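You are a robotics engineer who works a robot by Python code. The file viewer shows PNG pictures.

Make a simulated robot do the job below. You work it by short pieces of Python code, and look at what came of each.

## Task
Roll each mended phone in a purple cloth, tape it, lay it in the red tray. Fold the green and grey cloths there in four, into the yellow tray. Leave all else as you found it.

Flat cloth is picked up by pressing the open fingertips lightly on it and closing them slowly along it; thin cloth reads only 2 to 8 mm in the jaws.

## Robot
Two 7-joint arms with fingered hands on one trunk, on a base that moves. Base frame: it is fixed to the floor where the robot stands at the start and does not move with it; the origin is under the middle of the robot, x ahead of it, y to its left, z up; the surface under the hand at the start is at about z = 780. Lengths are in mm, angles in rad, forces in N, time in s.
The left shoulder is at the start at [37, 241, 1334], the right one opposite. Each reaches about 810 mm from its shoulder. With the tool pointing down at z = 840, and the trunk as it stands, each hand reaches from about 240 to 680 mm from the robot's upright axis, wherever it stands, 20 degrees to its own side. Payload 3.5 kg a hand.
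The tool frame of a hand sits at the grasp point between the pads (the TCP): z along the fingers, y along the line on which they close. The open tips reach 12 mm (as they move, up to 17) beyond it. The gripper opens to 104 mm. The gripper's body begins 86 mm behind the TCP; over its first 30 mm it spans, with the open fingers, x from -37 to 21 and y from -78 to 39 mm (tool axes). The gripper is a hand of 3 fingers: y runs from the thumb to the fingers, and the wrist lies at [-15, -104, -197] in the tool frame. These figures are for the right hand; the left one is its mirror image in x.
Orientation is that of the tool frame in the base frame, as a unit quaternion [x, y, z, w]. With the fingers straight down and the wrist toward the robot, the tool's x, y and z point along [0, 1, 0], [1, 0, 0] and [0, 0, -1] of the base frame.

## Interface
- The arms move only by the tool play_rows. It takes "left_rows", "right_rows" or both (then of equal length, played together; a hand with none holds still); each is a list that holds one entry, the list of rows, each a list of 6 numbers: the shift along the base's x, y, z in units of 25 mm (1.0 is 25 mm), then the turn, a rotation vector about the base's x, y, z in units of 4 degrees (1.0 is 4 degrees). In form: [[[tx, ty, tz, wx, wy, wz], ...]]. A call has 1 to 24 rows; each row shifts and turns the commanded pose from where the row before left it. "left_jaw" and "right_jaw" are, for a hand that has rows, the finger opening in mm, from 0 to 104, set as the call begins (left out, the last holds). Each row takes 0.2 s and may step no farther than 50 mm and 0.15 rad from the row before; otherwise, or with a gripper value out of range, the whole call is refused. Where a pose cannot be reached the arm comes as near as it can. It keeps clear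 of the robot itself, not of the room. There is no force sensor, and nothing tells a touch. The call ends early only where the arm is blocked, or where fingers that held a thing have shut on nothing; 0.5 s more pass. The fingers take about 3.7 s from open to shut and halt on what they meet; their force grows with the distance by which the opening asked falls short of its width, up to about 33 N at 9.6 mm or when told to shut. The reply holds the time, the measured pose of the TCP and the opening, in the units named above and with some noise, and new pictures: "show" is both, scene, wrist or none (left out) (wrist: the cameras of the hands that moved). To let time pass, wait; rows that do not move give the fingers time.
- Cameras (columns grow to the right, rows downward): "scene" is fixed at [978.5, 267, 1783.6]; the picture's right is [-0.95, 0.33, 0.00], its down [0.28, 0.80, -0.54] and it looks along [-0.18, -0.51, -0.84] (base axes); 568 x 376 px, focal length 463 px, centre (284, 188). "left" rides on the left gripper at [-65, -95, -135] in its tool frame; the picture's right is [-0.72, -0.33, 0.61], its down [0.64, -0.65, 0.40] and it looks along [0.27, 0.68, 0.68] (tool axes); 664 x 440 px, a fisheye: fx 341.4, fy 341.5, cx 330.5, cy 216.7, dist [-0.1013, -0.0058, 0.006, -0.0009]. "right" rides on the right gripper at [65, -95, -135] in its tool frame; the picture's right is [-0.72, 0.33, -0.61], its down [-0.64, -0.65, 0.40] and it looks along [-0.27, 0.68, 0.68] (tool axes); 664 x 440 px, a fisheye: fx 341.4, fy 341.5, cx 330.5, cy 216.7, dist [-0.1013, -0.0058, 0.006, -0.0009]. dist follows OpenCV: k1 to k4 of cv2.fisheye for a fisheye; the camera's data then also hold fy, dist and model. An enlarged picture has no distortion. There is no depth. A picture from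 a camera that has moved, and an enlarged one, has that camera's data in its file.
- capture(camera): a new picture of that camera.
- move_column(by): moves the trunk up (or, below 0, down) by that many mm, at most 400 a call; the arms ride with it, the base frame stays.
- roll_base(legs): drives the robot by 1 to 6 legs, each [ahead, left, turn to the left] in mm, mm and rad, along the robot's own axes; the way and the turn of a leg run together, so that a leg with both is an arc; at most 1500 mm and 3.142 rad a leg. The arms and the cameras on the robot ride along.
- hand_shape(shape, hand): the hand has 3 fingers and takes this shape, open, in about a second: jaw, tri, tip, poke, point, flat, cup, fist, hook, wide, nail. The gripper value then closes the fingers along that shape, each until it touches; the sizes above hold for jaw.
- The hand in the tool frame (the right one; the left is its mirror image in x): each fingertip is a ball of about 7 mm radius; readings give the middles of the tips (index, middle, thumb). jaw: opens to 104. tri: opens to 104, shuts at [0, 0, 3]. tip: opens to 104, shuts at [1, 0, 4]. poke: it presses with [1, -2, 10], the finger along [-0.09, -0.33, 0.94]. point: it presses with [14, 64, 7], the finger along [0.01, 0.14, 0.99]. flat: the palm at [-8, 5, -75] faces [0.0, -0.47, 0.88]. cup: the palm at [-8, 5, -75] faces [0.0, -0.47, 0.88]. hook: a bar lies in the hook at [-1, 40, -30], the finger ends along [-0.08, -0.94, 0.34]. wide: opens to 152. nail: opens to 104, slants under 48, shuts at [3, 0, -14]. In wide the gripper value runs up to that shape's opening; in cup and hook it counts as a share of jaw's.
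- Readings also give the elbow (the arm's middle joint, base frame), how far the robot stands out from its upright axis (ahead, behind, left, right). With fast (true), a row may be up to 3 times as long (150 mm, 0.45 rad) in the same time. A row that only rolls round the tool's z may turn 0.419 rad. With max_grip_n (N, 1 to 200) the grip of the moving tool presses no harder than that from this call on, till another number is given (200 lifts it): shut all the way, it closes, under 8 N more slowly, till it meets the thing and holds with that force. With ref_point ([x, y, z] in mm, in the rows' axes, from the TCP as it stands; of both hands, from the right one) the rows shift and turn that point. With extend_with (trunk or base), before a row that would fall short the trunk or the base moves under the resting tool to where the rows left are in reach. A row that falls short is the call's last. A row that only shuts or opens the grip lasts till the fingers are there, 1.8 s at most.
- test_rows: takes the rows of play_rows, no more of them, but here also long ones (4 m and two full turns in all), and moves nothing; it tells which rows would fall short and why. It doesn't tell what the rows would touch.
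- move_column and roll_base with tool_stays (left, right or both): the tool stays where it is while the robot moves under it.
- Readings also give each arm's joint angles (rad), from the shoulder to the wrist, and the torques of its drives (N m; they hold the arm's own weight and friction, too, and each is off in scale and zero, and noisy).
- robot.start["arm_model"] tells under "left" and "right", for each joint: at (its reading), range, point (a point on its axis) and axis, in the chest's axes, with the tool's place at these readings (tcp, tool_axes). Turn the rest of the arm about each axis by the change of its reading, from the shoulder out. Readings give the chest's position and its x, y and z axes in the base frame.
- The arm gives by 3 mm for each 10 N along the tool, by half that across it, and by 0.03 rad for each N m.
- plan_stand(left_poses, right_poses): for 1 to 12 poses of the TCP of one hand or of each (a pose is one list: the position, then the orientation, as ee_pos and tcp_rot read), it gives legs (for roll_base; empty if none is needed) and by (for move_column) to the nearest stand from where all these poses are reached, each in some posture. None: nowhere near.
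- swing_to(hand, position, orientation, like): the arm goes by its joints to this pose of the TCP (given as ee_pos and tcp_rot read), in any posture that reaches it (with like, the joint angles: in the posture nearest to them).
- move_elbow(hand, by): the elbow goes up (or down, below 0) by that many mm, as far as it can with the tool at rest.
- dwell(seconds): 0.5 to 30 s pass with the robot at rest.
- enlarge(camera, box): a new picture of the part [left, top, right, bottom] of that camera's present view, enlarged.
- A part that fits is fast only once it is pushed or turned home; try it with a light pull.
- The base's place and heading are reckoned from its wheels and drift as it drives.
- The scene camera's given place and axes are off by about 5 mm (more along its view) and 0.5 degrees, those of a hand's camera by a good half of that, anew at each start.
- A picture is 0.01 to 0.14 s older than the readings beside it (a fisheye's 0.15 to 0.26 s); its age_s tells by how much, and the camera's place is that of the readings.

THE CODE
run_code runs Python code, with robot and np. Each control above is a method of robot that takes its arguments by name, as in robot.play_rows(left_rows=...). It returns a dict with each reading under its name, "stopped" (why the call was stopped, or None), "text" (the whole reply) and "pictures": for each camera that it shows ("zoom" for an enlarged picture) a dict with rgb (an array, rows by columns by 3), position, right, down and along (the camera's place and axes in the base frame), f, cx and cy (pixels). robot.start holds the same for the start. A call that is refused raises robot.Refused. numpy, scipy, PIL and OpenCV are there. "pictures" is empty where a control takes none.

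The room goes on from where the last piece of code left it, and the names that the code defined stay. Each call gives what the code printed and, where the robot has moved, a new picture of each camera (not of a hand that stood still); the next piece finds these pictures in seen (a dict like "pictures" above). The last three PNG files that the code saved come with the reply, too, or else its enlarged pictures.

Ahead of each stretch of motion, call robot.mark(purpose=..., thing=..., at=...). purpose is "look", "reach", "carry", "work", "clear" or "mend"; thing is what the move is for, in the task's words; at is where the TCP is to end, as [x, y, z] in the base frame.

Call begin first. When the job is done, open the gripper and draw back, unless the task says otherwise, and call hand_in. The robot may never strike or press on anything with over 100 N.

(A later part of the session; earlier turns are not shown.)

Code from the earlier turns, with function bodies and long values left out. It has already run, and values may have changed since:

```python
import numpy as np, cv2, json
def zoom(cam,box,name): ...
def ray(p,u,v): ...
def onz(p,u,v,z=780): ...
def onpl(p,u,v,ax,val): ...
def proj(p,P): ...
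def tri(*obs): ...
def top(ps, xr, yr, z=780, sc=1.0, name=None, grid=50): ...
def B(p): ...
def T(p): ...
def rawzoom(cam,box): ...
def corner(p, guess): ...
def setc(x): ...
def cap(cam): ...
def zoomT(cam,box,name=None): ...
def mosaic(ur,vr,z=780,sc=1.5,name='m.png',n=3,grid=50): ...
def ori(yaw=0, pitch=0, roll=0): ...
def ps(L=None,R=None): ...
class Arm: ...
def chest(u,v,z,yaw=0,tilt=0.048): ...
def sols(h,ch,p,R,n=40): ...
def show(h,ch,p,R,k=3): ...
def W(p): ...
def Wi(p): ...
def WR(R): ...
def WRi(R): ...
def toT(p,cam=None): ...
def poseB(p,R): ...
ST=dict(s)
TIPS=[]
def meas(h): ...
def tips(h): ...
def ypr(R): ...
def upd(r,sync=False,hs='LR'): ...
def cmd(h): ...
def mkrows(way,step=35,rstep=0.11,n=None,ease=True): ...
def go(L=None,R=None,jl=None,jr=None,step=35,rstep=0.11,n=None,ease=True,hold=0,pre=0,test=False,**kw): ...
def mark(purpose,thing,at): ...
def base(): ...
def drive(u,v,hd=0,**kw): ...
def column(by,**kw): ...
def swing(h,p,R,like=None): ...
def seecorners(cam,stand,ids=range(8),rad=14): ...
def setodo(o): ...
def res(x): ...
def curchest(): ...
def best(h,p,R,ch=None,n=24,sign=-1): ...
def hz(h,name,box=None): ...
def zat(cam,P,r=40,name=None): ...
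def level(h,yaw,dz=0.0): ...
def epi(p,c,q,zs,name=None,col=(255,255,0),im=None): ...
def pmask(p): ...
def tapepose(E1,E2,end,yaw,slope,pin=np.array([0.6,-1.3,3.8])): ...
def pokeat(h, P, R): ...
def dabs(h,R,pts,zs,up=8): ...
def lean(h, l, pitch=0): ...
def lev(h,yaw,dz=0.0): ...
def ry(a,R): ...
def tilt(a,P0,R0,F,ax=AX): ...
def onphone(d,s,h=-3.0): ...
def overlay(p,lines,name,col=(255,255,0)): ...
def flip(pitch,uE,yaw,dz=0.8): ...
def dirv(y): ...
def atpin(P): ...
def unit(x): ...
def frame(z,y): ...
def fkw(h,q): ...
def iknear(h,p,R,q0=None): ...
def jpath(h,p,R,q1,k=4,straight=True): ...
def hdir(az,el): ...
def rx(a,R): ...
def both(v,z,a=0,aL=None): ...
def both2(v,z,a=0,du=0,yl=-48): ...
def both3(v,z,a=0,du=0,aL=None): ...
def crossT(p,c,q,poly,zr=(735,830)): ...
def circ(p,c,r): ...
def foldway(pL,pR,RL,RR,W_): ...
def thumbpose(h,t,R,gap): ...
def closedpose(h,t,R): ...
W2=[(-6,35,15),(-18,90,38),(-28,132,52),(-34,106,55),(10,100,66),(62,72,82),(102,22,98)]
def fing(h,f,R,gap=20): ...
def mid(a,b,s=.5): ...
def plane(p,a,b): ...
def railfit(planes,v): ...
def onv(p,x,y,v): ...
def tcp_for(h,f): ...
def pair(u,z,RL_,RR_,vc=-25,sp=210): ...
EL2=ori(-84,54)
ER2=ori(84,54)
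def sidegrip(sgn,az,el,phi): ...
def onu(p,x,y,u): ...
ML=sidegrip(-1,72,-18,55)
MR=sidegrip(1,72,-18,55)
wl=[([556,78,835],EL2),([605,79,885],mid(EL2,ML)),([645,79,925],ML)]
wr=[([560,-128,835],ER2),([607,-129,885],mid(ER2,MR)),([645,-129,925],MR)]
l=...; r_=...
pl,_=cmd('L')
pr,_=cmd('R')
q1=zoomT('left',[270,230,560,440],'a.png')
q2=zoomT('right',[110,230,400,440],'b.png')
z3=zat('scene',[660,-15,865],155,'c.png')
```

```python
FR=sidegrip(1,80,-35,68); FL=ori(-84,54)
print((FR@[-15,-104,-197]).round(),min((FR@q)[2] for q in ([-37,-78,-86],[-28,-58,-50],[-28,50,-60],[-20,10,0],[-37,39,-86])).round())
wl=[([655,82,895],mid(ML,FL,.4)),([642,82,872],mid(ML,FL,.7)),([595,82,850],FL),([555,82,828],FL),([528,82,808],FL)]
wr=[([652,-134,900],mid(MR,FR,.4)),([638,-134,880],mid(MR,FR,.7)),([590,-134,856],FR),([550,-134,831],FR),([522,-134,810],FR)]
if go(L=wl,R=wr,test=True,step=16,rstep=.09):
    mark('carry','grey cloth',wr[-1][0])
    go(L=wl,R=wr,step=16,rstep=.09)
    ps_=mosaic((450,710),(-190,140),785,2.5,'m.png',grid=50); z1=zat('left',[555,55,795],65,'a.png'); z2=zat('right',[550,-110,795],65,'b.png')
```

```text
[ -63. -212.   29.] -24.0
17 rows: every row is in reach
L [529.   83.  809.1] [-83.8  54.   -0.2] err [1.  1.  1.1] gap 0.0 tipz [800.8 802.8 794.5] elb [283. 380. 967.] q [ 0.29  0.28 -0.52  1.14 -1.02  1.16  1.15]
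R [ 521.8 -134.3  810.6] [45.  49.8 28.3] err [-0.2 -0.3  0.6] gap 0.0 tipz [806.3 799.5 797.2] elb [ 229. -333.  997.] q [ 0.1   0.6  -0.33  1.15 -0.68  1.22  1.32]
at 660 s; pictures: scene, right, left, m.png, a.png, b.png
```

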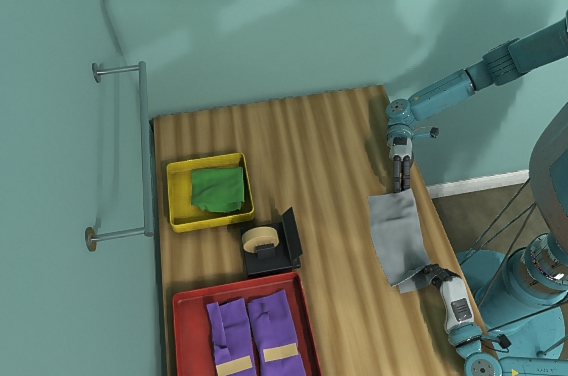

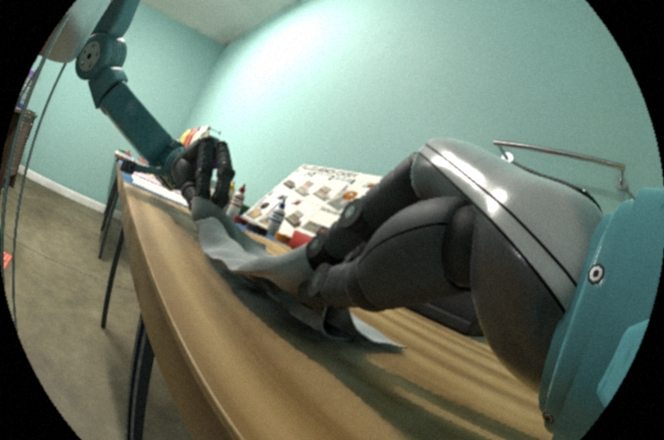

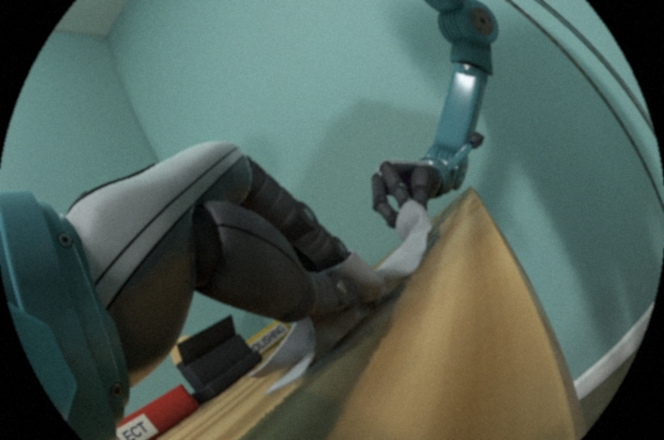

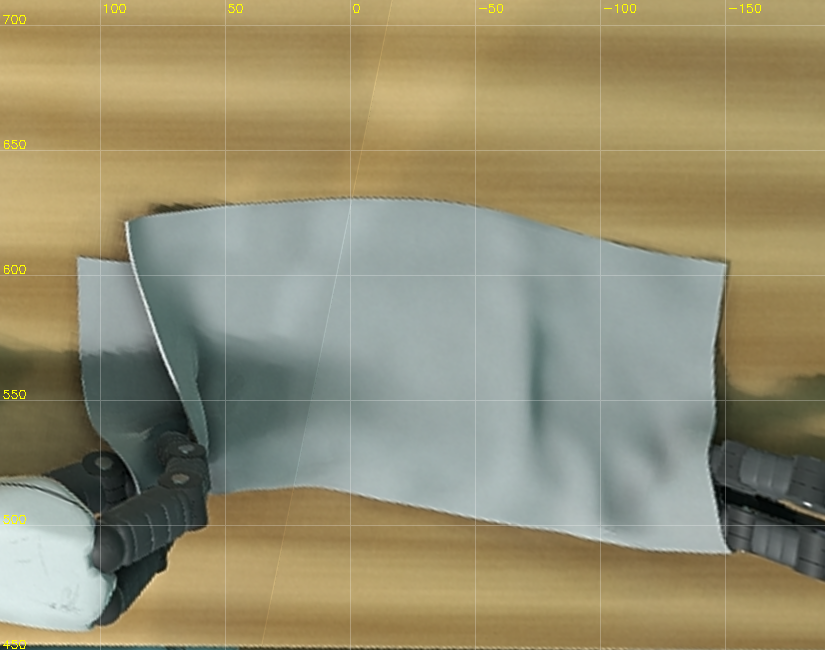

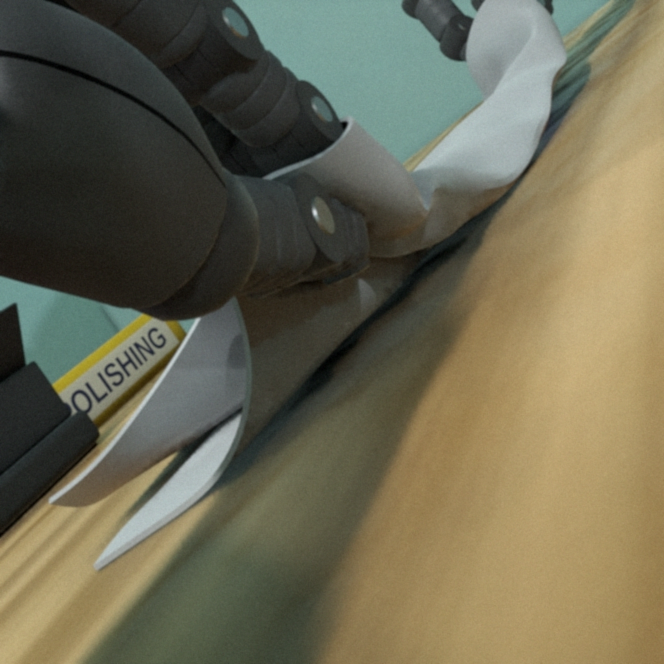

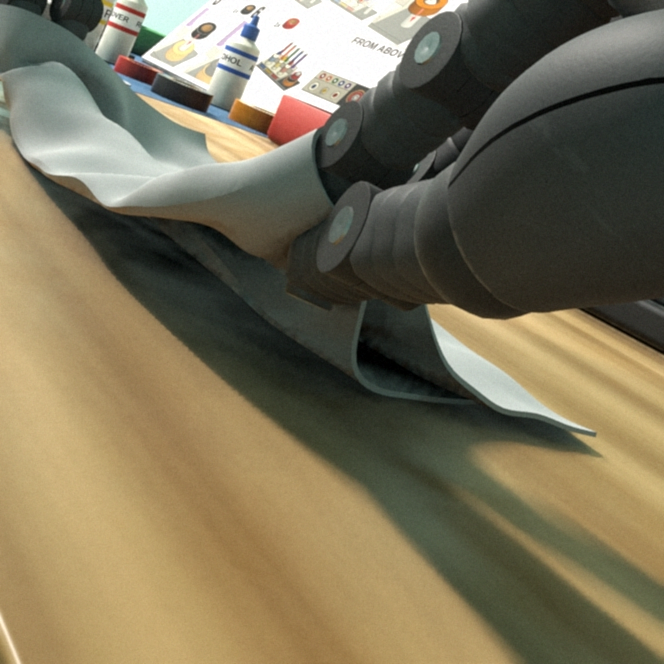

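```python
pl,Rl=cmd('L'); pr,Rr=cmd('R')
wl=[(pl+[-4,14,0],Rl),(pl+[-8,34,3],Rl),(pl+[-4,52,35],ori(-84,40))]
wr=[(pr+[-4,-14,0],Rr),(pr+[-8,-34,3],Rr),(pr+[-10,-50,35],mid(Rr,ori(50,30),.4))]
if go(L=wl,R=wr,test=True,step=12,rstep=.09):
    mark('clear','grey cloth',wr[-1][0])
    go(L=wl,R=wr,jl=16,jr=16,pre=3,step=12,rstep=.09)
    ps_=mosaic((450,710),(-190,140),785,2.5,'m.png',grid=50); z1=zat('left',[555,55,795],75,'a.png'); z2=zat('right',[550,-100,795],75,'b.png')
```

```text
8 rows: every row is in reach
L [524.3 135.2 844.6] [-84.1  40.2   0.2] err [0.3 1.2 1.6] gap 19.5 tipz [844.9 844.9 825.4] elb [267. 452. 991.] q [ 0.25  0.54 -0.55  1.56 -1.2   0.98  1.55]
R [ 511.7 -183.5  845.9] [49.1 42.  15.7] err [-0.3  0.5  0.9] gap 16.5 tipz [846.7 844.9 825.2] elb [ 182. -389. 1043.] q [-0.13  0.83 -0.21  1.53 -0.69  0.95  1.4 ]
at 664 s; pictures: scene, right, left, m.png, a.png, b.png
```

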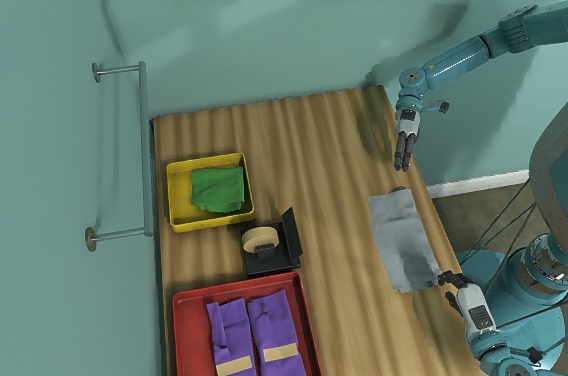

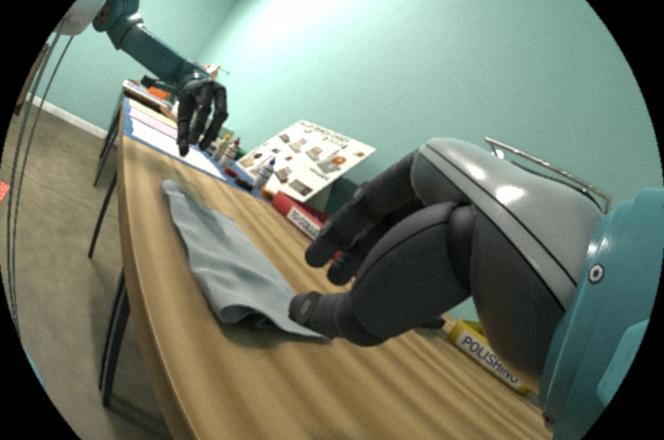

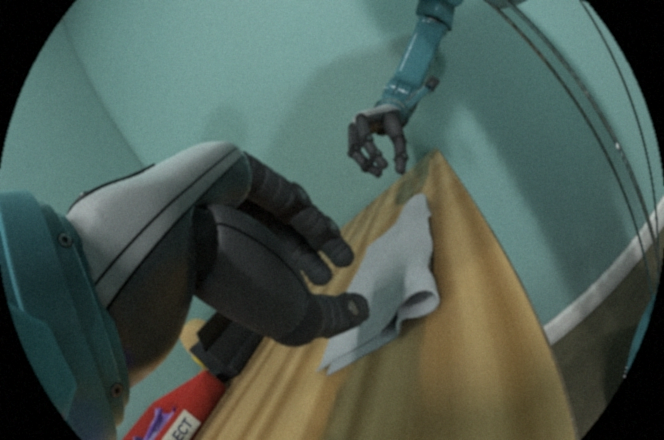

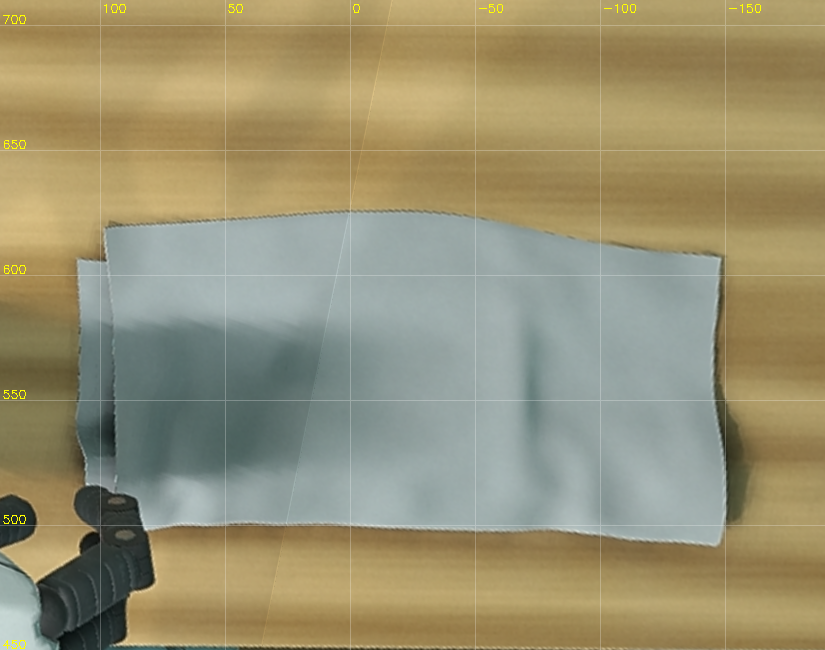

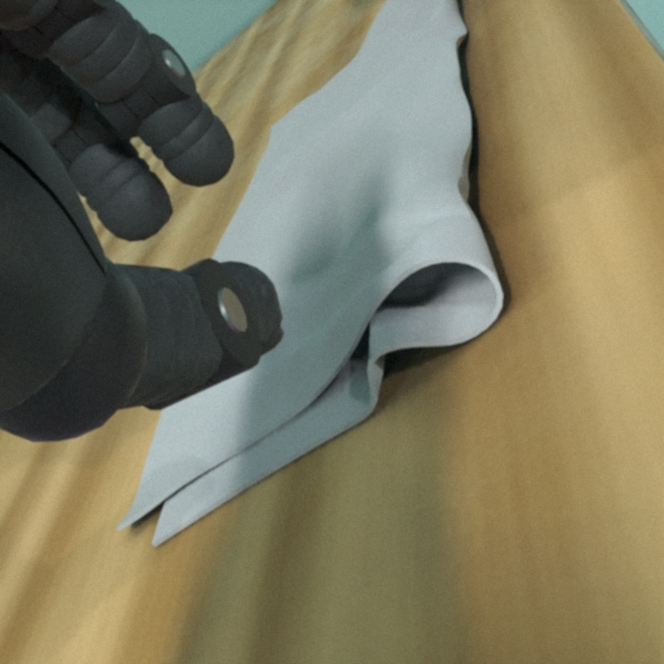

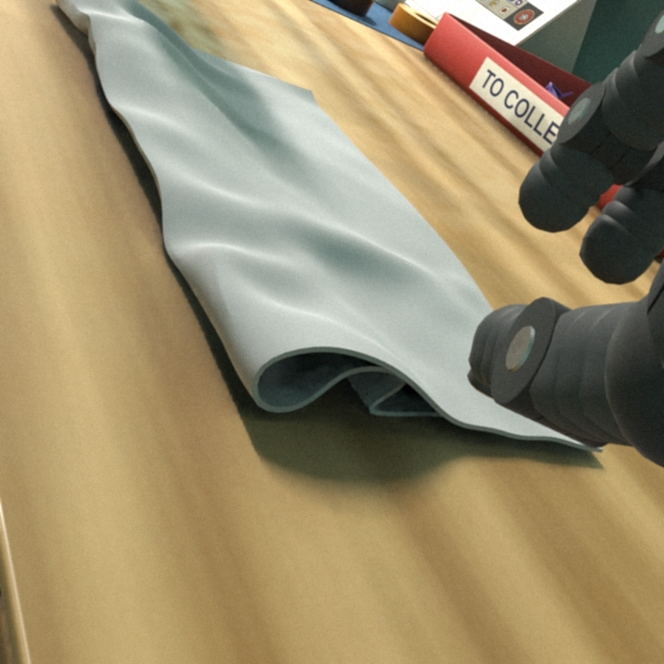

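```python
c0=np.array([561,-20,790.]); c1=np.array([551,-25,790.])
app=[([545,90,865],ori(-86,22)),([560,10,840],ori(-89,4)),(c0+[0,0,22],ori(-89,0.6))]
turn=[(c0,ori(-89,0.6)),([578,-21,790],ori(-62,0.6)),([578,-23,790],ori(-32,0.6)),(c1,ori(0,0.6))]
RL=ori(-65,58)
after=[(c1+[0,0,30],ori(0,.6)),([470,50,850],ori(-45,35)),([418,45,800],RL),([441,5,786],RL)]
wl_,_=foldway(np.array([445,10,795.]),np.array([445,-70,795.]),RL,RL,W2)
go(L=app+turn,test=True,step=25,rstep=.12); go(L=app+turn+after,test=True); go(L=app+turn+after+wl_,test=True)
```

```text
24 rows: every row is in reach
40 rows: every row is in reach
55 rows: every row is in reach
at 664 s; pictures: scene
```

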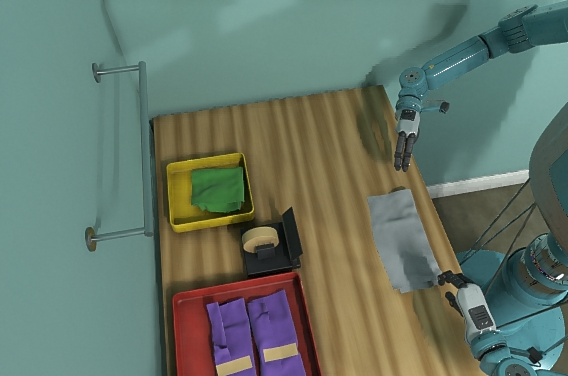

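```python
mark('reach','grey cloth',c0)
go(L=app,jl=104,step=14,rstep=.07)
print(ST['left_fingertips'],tips('L').round(1), ypr(level('L',-89,0)))
```

```text
L [561.9 -19.  813.2] [-89.1   0.9   0.3] err [0.9 1.  1.2] gap 103.5 tipz [804.1 803.8 802.9] elb [ 405.  311. 1027.] q [ 0.79  0.09 -1.1   1.3  -2.11  1.04  2.47]
[[-6.0, 57.7, 3.0], [11.1, 58.7, 3.4], [0.1, -60.2, 2.4]] [[556.9 -76.8 811.1]
 [574.  -77.5 810.8]
 [561.   41.2 809.9]] [-89.    0.4   0. ]
at 667 s; pictures: scene, left
```

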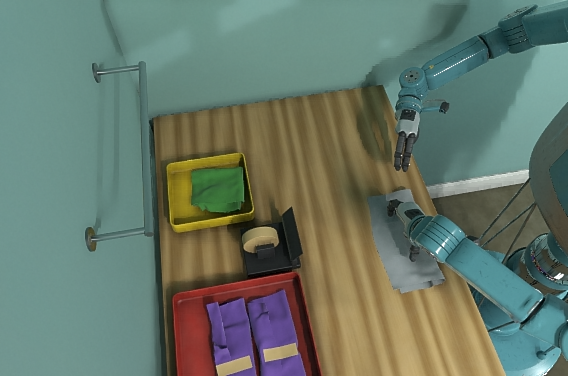

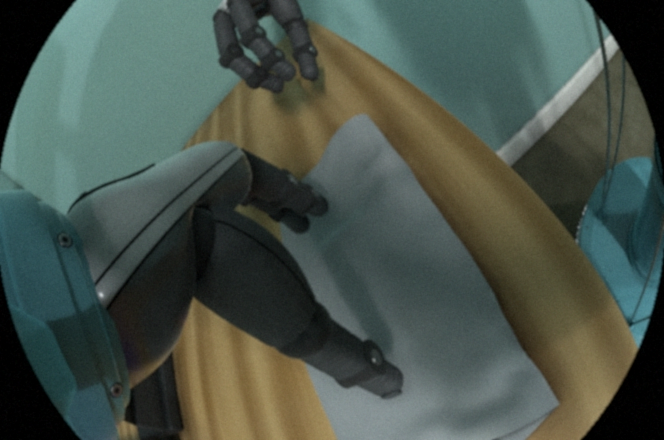

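```python
zc=788.4
mark('work','grey cloth',c1)
go(L=[([561,-20,zc],ori(-89,0.1))],n=4)
go(L=[([572,-21,zc],ori(-74,0.1)),([580,-21,zc],ori(-58,0.1))],step=10,rstep=.09)
ps_=mosaic((410,730),(-190,140),785,2.3,'m.png',grid=50)
```

```text
L [561.9 -19.9 791.6] [-89.1   0.7   0. ] err [0.9 0.1 3.2] gap 103.2 tipz [782.3 781.9 783.7] elb [ 402.  304. 1024.] q [ 0.77  0.06 -1.1   1.22 -2.1   1.    2.41]
L [580.4 -21.3 791.6] [-58.5   0.5   0. ] err [ 0.4 -0.3  3.2] gap 102.9 tipz [782.1 782.3 781.8] elb [356. 290. 992.] q [ 0.57  0.01 -0.93  1.36 -2.67  1.    3.  ]
at 671 s; pictures: scene, left, m.png
```

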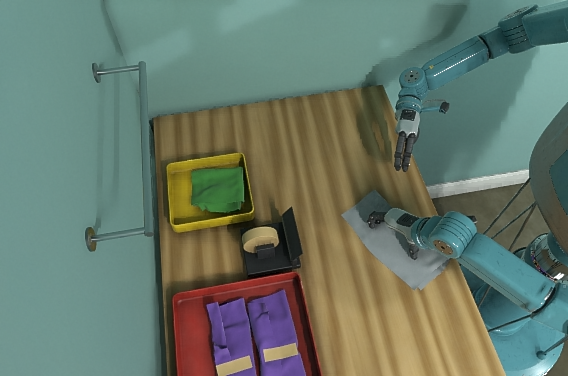

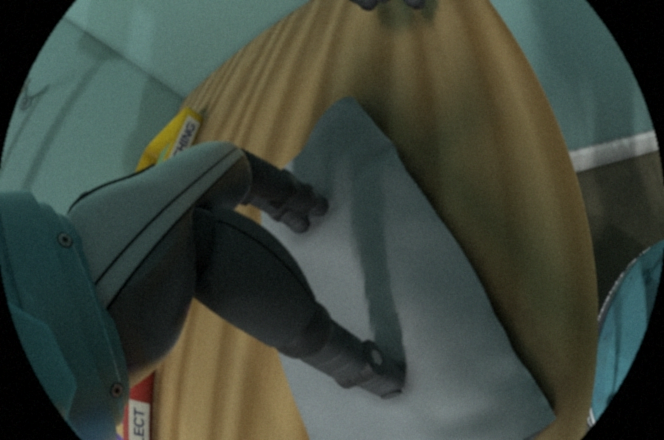

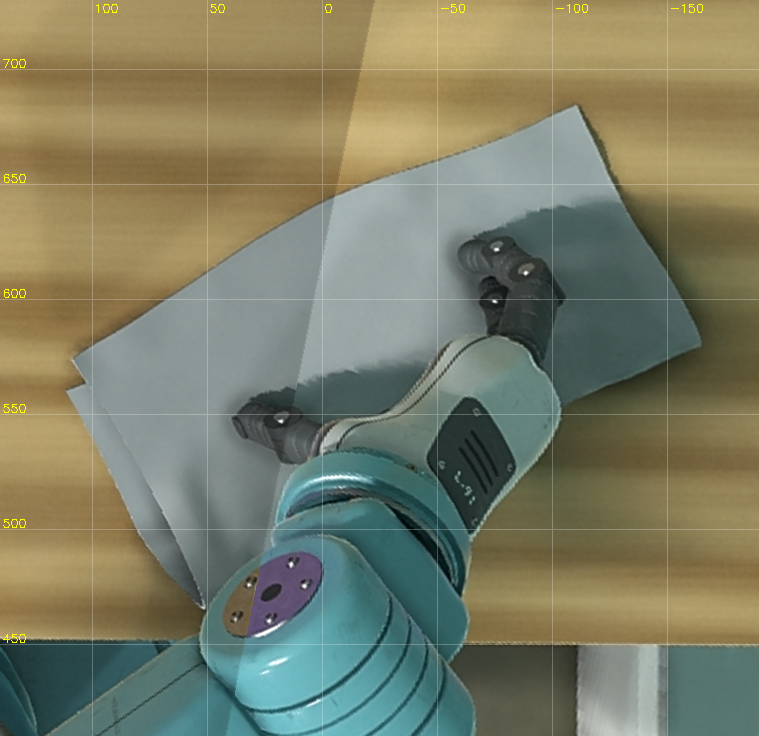

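```python
rest=[([580,-23,zc],ori(-32,0.1)),([566,-24,zc],ori(-12,0.1)),([556,-25,zc],ori(2,0.1))]
go(L=rest,test=True,step=10,rstep=.09)
after=[([556,-25,820],ori(2,.1)),([470,50,850],ori(-45,35)),([418,45,800],RL),([441,5,786],RL)]
go(L=rest+after,test=True); go(L=rest+after+wl_,test=True)
```

```text
14 rows: left hand would fall short: row 3, 4, 5, 6, 7, 8, 9, 10, 11, 12, 13 (row 3: joint 5, 7 at its end (1 is at the shoulder); short by 2.0 mm and 0.087 rad; another posture of the arm reaches the last pose; with extend_with the robot looks for a place from which the rows are in reach)
28 rows: left hand would fall short: row 2, 3, 4, 5, 6, 7, 8, 9, 10 (row 2: joint 5, 7 at its end (1 is at the shoulder); short by 3.0 mm and 0.244 rad; another posture of the arm reaches the last pose; with extend_with the robot looks for a place from which the rows are in reach)
44 rows: left hand would fall short: row 2, 3, 4, 5, 6, 7, 8, 9, 10 (row 2: joint 5, 7 at its end (1 is at the shoulder); short by 3.0 mm and 0.262 rad; another posture of the arm reaches the last pose; with extend_with the robot looks for a place from which the rows are in reach)
at 671 s; pictures: scene
```

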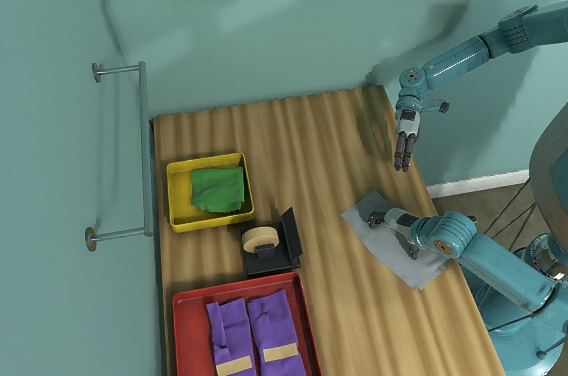

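```python
wlA=[([578,-15,830],ori(-62,4)),([520,90,860],ori(-68,25)),([455,150,850],ori(-68,45)),([430,150,830],ori(-66,55))]
wrA=[([520,-183,860],ori(35,32)),([545,-150,875],ori(5,18)),([570,-75,860],ori(-35,6)),([580,-23,815],ori(-60,0.5))]
restR=[([580,-23,zc],ori(-60,.5)),([580,-23,zc],ori(-32,0.5)),([566,-24,zc],ori(-12,0.5)),([556,-25,zc],ori(2,0.5))]
RR=ori(46,55)
afterR=[([556,-25,820],ori(2,.5)),([490,-100,850],ori(28,22)),([420,-115,805],RR),([441,-72,787],RR)]
_,wr_=foldway(np.array([445,10,795.]),np.array([445,-70,795.]),RL,RR,W2)
go(L=wlA,R=wrA,test=True,step=25,rstep=.11); go(R=wrA+restR,test=True); go(R=wrA+restR+afterR,test=True); go(R=wrA+restR+afterR+wr_,test=True)
```

```text
22 rows: every row is in reach
33 rows: right hand would fall short: row 9, 10, 11, 12, 13, 14, 15 (row 9: the arm would meet the other arm; short by 17.0 mm and 0.14 rad; another posture of the arm reaches the last pose; with extend_with the robot looks for a place from which the rows are in reach)
47 rows: right hand would fall short: row 9, 10, 11, 12, 13, 14, 15 (row 9: the arm would meet the other arm; short by 17.0 mm and 0.14 rad; another posture of the arm reaches the last pose; with extend_with the robot looks for a place from which the rows are in reach)
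62 rows: right hand would fall short: row 6, 7, 8, 9, 10 (row 6: the arm would meet the other arm; short by 23.0 mm and 0.175 rad; another posture of the arm reaches the last pose; with extend_with the robot looks for a place from which the rows are in reach)
at 671 s; pictures: scene
```

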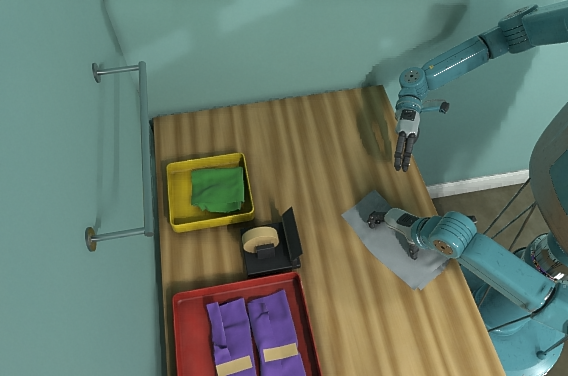

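```python
ok=go(L=wlA,R=wrA+restR,test=True); go(L=wlA,R=wrA+restR+afterR,test=True)
if ok:
    mark('mend','grey cloth',[580,-23,790])
    go(L=wlA,R=wrA,jl=28,jr=104,step=25,rstep=.11)
    print(ST['right_fingertips'],tips('R').round(1), ypr(level('R',-60,0)))
    go(R=restR,test=True,step=10,rstep=.09)
```

```text
33 rows: every row is in reach
47 rows: every row is in reach
L [430.7 151.  831.3] [-66.3  54.9   0.3] err [0.7 1.  1.3] gap 29.1 tipz [838.7 840.  805.1] elb [114. 429. 986.] q [-0.33  0.42 -0.25  1.72 -0.94  0.92  1.07]
R [580.5 -22.8 815.9] [-59.7   0.5   0.1] err [0.5 0.2 0.9] gap 95.1 tipz [807.  806.8 806.4] elb [ 319. -137.  975.] q [ 0.43 -0.04 -0.79  1.54 -0.45 -1.93  1.66]
[[6.6, 58.8, 2.4], [-11.7, 58.9, 2.6], [0.0, -59.1, 2.0]] [[615.9 -70.2 814. ]
 [600.2 -79.5 813.8]
 [550.7  28.2 813.4]] [-60.    0.3   0. ]
17 rows: every row is in reach
at 676 s; pictures: scene, right, left
```

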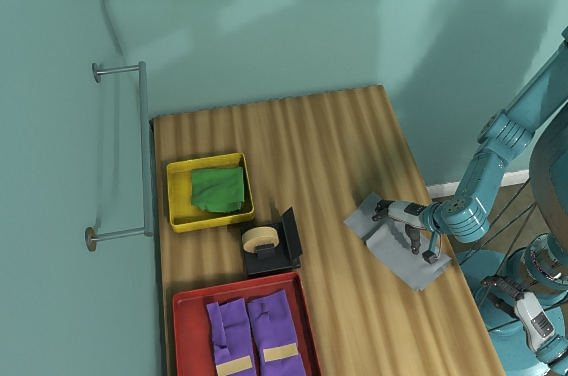

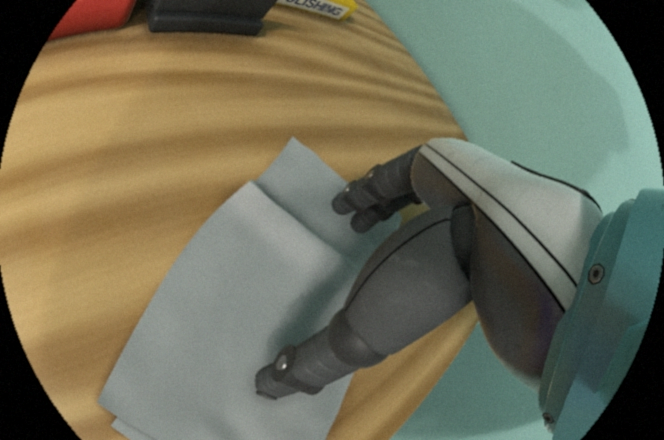

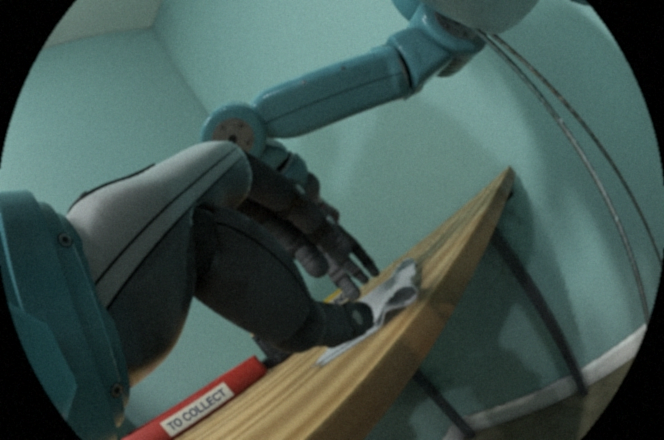

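```python
ps_=mosaic((410,730),(-190,140),785,2.3,'m.png',grid=50); z2=zoomT('right',[170,120,420,370],'b.png'); z1=zat('left',[580,-30,790],110,'a.png')
```

```text
at 679 s; pictures: m.png, b.png, a.png
```

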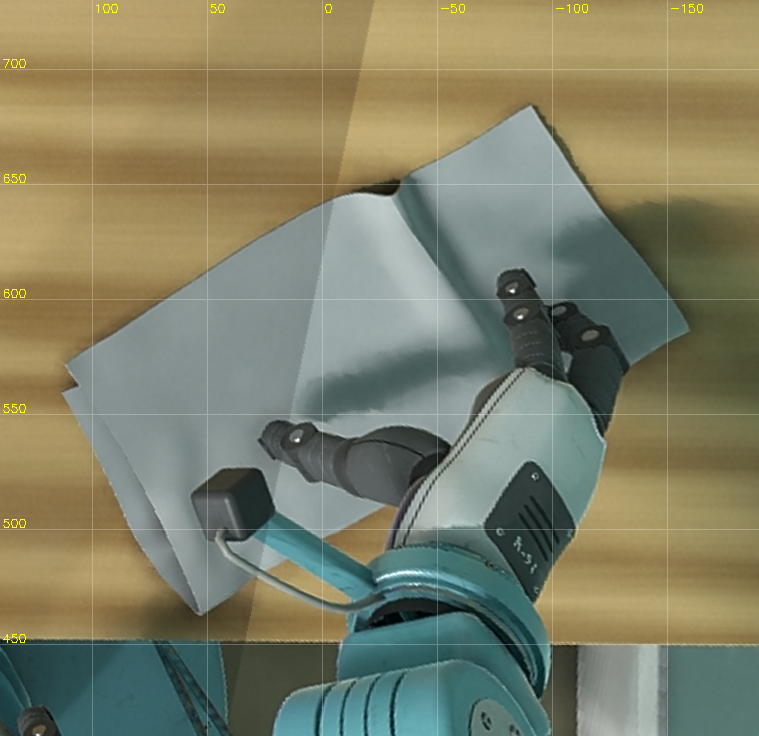

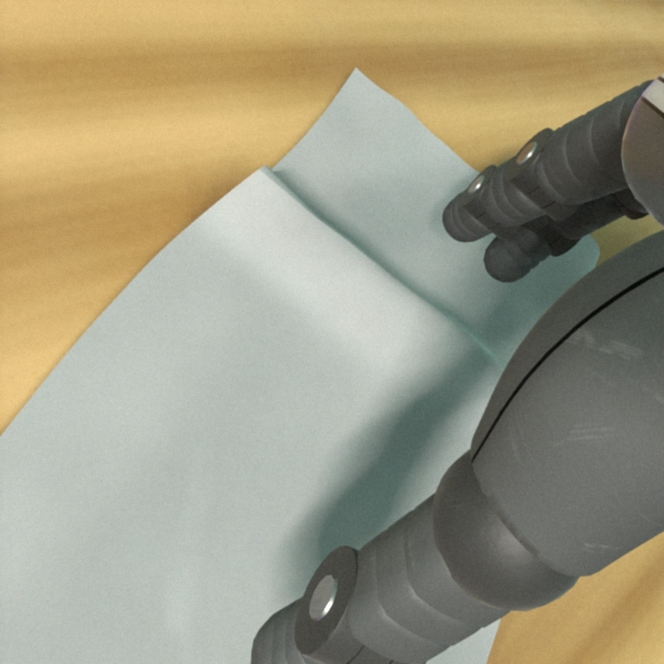

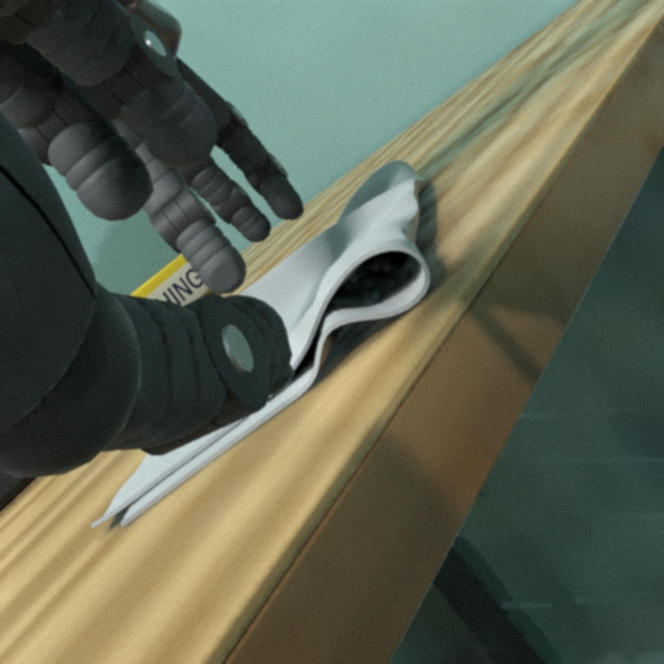

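```python
print(sorted({(round(t[2]),round(t[3][0][1]),round((t[3][0][2]+t[3][1][2])/2,1),t[3][2][2]) for t in TIPS if t[0]=='R' and t[1]=='jaw' and t[2]>70}))
go(R=[([586,-27,800],ori(-60,0.5))],n=3,jr=90)
print(ST['right_fingertips'],tips('R').round(1), ypr(level('R',-60,0)))
```

```text
[(78, 46, 4.0, 2.3), (78, 46, 4.0, 2.6), (82, 47, 3.6, 3.2), (87, 50, 3.9, 2.8), (89, 51, 4.2, 3.6), (92, 57, 4.5, 1.9), (94, 58, 3.5, 2.1), (94, 59, 3.9, 2.6), (95, 59, 2.5, 2.0), (96, 59, 3.7, 0.8), (96, 59, 3.7, 1.4), (99, 58, 3.5, 1.4), (99, 58, 3.5, 1.5), (100, 56, 4.0, 2.0), (104, 58, 3.5, 2.2)]
R [586.7 -27.6 800.9] [-59.7   0.5   0.1] err [ 0.7 -0.6  0.9] gap 88.2 tipz [790.  791.2 789.6] elb [ 328. -146.  977.] q [ 0.46 -0.01 -0.83  1.49 -0.39 -1.89  1.72]
[[6.0, 52.3, 4.4], [-11.0, 52.6, 3.1], [0.1, -52.1, 3.9]] [[618.3 -69.7 797. ]
 [603.7 -78.5 798.2]
 [560.5  17.4 796.6]] [-60.    0.1   0. ]
at 682 s; pictures: scene, right
```

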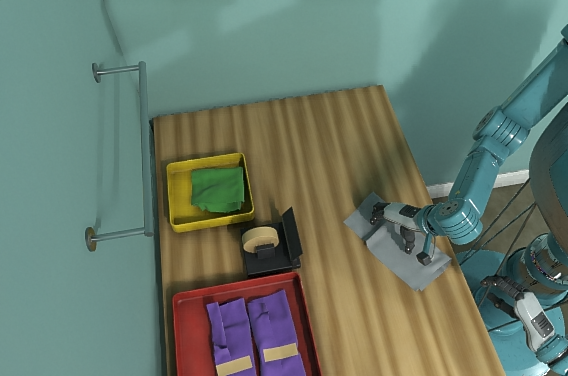

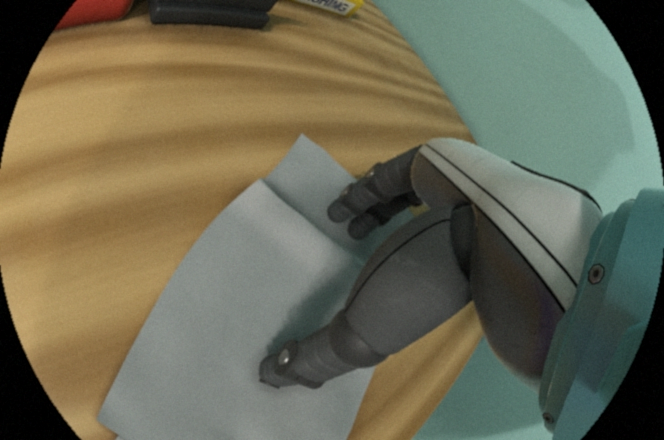

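```python
mark('work','grey cloth',[560,-27,790])
go(R=[([586,-27,789.4],ori(-60,0.3))],n=2,hold=1)
go(R=[([586,-27,788.3],ori(-60,0.5))],n=4,jr=104)
zc=788.3
go(R=[([590,-26,zc],ori(-34,0.5)),([582,-25,zc],ori(-14,0.5)),([574,-25,zc],ori(0,0.5))],step=10,rstep=.09)
ps_=mosaic((400,720),(-170,130),785,2.3,'m.png',grid=50)
```

```text
R [587.1 -27.1 792.4] [-59.7   0.6   0.2] err [ 1.1 -0.1  3. ] gap 88.8 tipz [781.6 782.2 780.9] elb [ 327. -145.  977.] q [ 0.46 -0.01 -0.83  1.46 -0.39 -1.86  1.73]
R [587.3 -27.  791.4] [-59.7   0.9   0.2] err [1.3 0.  3.1] gap 104.1 tipz [782.2 781.6 782. ] elb [ 327. -144.  977.] q [ 0.46 -0.01 -0.83  1.45 -0.4  -1.86  1.73]
R [575.3 -25.  791.4] [-0.1  0.8  0.1] err [ 1.3 -0.   3.1] gap 97.8 tipz [782.1 781.  782.5] elb [ 315. -274.  991.] q [ 0.45  0.43 -1.03  1.84 -0.05 -1.32  1.1 ]
at 688 s; pictures: scene, right, m.png
```

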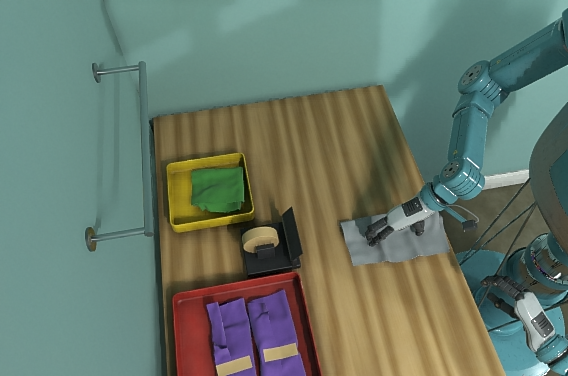

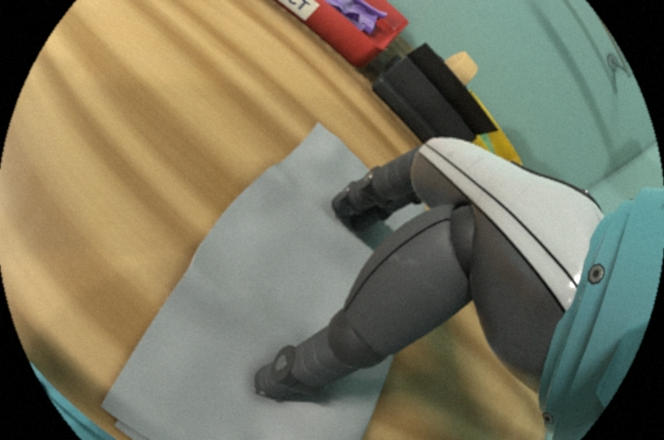

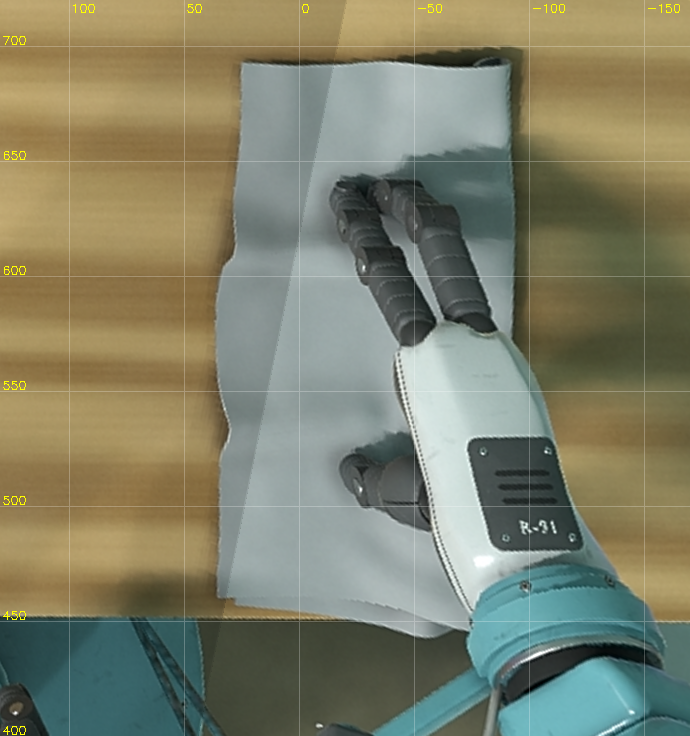

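```python
go(R=[([549,-25,zc],ori(3,0.5))],n=5)
RL=ori(-65,58); RR=ori(46,55)
mark('reach','grey cloth',[441,-78,787])
go(R=[([549,-25,815],ori(3,0.5))],n=2)
wr=[([495,-105,852],ori(28,22)),([440,-135,835],ori(42,45)),([412,-128,808],RR)]
wl=[([422,120,820],ori(-66,56)),([414,90,808],RL),([408,68,800],RL)]
if go(L=wl,R=wr,test=True,step=22,rstep=.1):
    go(L=wl,R=wr,jl=30,jr=36,step=22,rstep=.1)
    ps_=mosaic((380,700),(-170,130),785,2.3,'m.png',grid=50); zl=zat('left',[435,-15,785],65,'a.png'); zr=zat('right',[435,-50,785],65,'b.png')
```

```text
R [551.4 -24.7 791.6] [2.9 0.8 0. ] err [2.4 0.3 3.3] gap 98.4 tipz [782.3 782.2 782.7] elb [ 301. -285.  990.] q [ 0.41  0.48 -1.05  1.92 -0.06 -1.32  1.09]
R [549.1 -24.7 816.3] [2.9 0.2 0.1] err [0.1 0.3 1.3] gap 98.4 tipz [806.5 805.5 807.3] elb [ 305. -288.  993.] q [ 0.43  0.48 -1.03  2.   -0.02 -1.4   1.06]
14 rows: every row is in reach
L [408.9  69.  801.6] [-65.2  58.1   0.5] err [0.9 1.  1.6] gap 30.6 tipz [810.8 811.4 773.1] elb [110. 367. 968.] q [-0.31  0.22 -0.36  1.56 -0.97  0.91  0.87]
R [ 412.  -128.1  809.1] [46.3 55.4 -0.1] err [ 0.  -0.1  1.1] gap 36.3 tipz [820.6 820.7 778.8] elb [  50. -251. 1002.] q [-0.55  0.26  0.16  1.62 -0.84  1.09  0.92]
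at 696 s; pictures: scene, right, left, m.png, a.png, b.png
```

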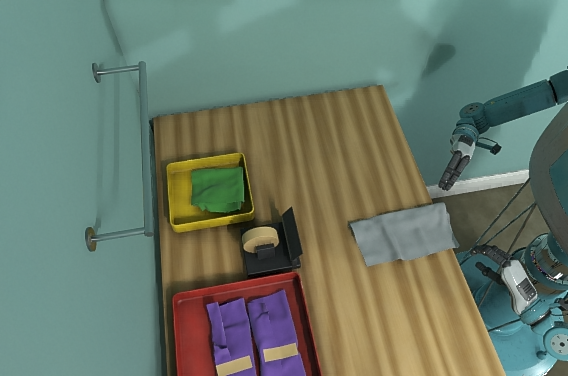

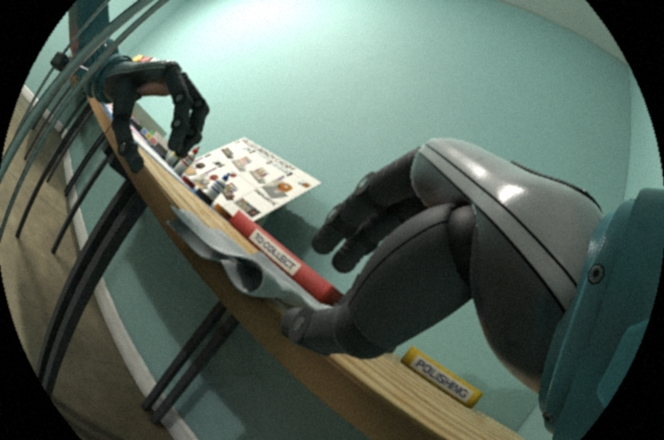

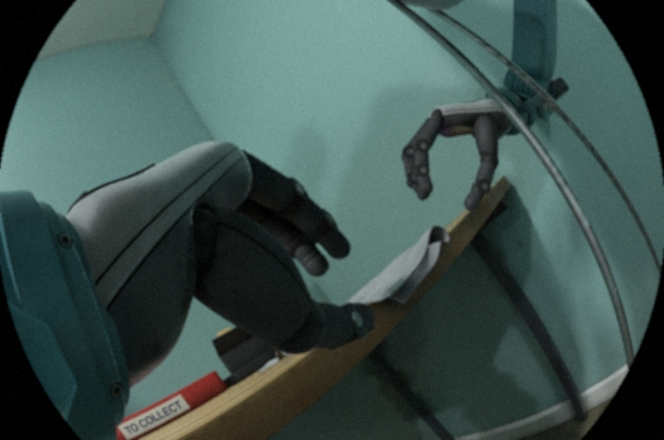

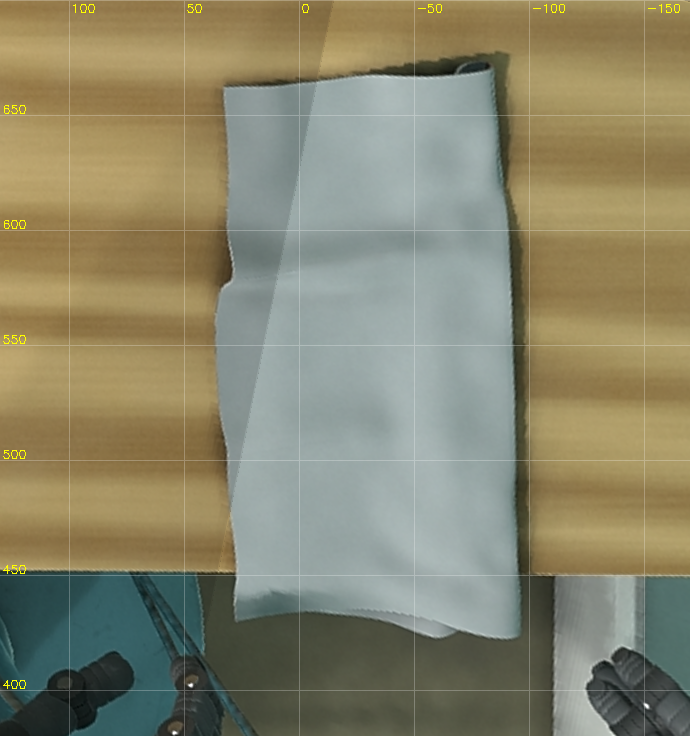

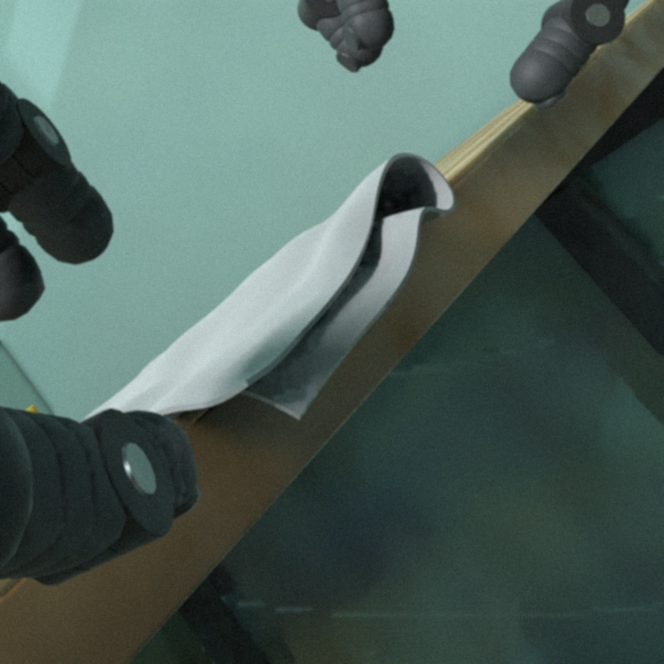

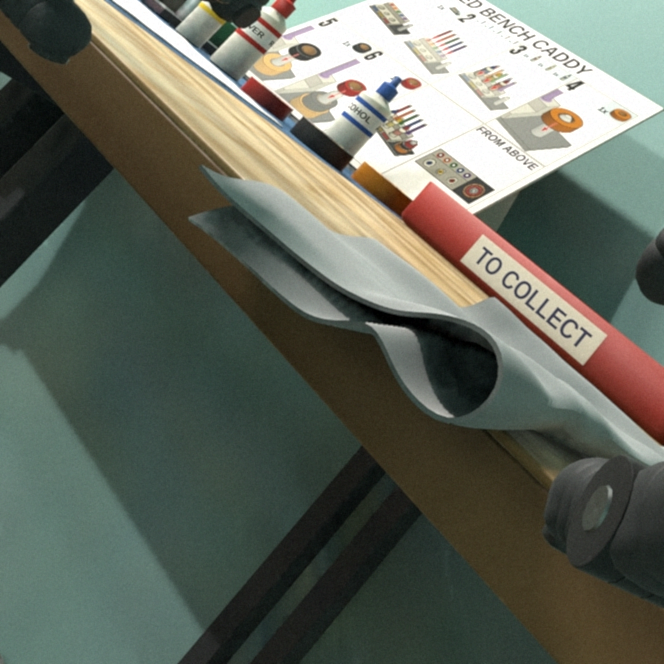

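```python
print('top',tri((zl,246,383),(zr,203,165))); print('low',tri((zl,300,418),(zr,189,217))); print('loop bottom',tri((zr,455,421),(zl,450,208))); print('loop top',tri((zr,470,327),(zl,405,154)))
RL=ori(-62,58); RR=ori(55,56)
pL=thumbpose('L',[437,2,759],RL,34); pR=thumbpose('R',[437,-78,763],RR,38)
cL=closedpose('L',[444,0,792],RL); cR=closedpose('R',[443,-79,792],RR)
W3=[(-6,35,15,0),(-18,90,38,0),(-28,130,52,0),(-34,112,53,0),(-36,92,55,0),(-13,96,62,2),(40,82,74,6),(75,51,87,10),(95,20,97,14),(103,14,101,14)]
def fw(W_): return [(cL+[a,0,b],rx(d,ry(c,RL))) for a,b,c,d in W_],[(cR+[a,0,b],rx(-d*.7,ry(c,RR))) for a,b,c,d in W_]
wl,wr=fw(W3)
go(L=[(pL,RL),(cL,RL)]+wl,R=[(pR,RR),(cR,RR)]+wr,test=True,step=35,rstep=.12)
```

```text
top (array([425.9,  24.7, 777.9]), [0.1, 0.1])
low (array([427.5,  16.5, 765.7]), [0.1, 0.1])
loop bottom (array([428.5, -89.2, 775.4]), [0.5, 0.5])
loop top (array([423.2, -80.2, 793.3]), [0.2, 0.2])
21 rows: left hand would fall short: row 11 (row 11: the arm would meet the robot's body; short by 7.0 mm and 0.035 rad; another posture of the arm reaches the last pose; with extend_with the robot looks for a place from which the rows are in reach)
at 696 s; pictures: scene
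```

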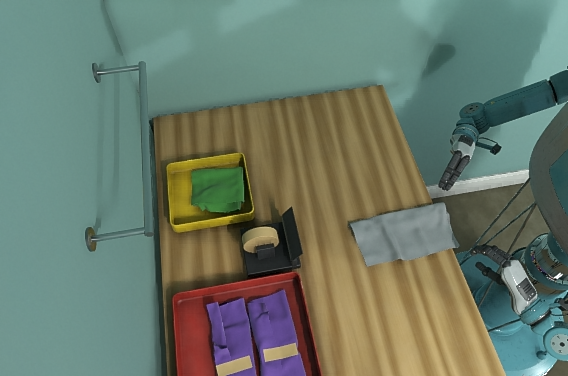

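```python
RL=ori(-68,58)
pL=thumbpose('L',[437,2,758],RL,34); cL=closedpose('L',[444,0,792],RL)
wl,wr=fw(W3)
ok=go(L=[(pL,RL),(cL,RL)]+wl,R=[(pR,RR),(cR,RR)]+wr,test=True,step=32,rstep=.11)
if ok:
    go(L=[(pL+[-26,24,-1],RL),(pL+[-10,8,-1],RL),(pL,RL)],R=[(pR+[-24,-20,0],RR),(pR+[-10,-7,0],RR),(pR,RR)],jl=34,jr=38,step=14)
    print(tips('L').round(1),tips('R').round(1))
    zl=zat('left',[438,-10,780],50,'a.png'); zr=zat('right',[438,-70,780],55,'b.png')
```

```text
22 rows: every row is in reach
L [440.8  -7.9 779.8] [-68.4  58.4   0.2] err [0.7 0.7 1. ] gap 33.9 tipz [791.9 790.4 749.8] elb [175. 329. 950.] q [-0.08  0.11 -0.56  1.29 -0.9   0.83  0.77]
R [444.8 -67.9 786.5] [55.2 55.9 -0.1] err [ 0.8 -0.2  1. ] gap 37.8 tipz [799.7 798.8 756.1] elb [ 104. -247.  974.] q [-0.34  0.26 -0.01  1.48 -0.93  1.1   0.94]
[[441.  -24.5 798.9]
 [457.3 -18.9 797.4]
 [437.2   2.4 756.8]] [[450.2 -50.  806.7]
 [464.6 -61.  805.8]
 [438.2 -78.  763.1]]
at 698 s; pictures: scene, right, left, a.png, b.png
```

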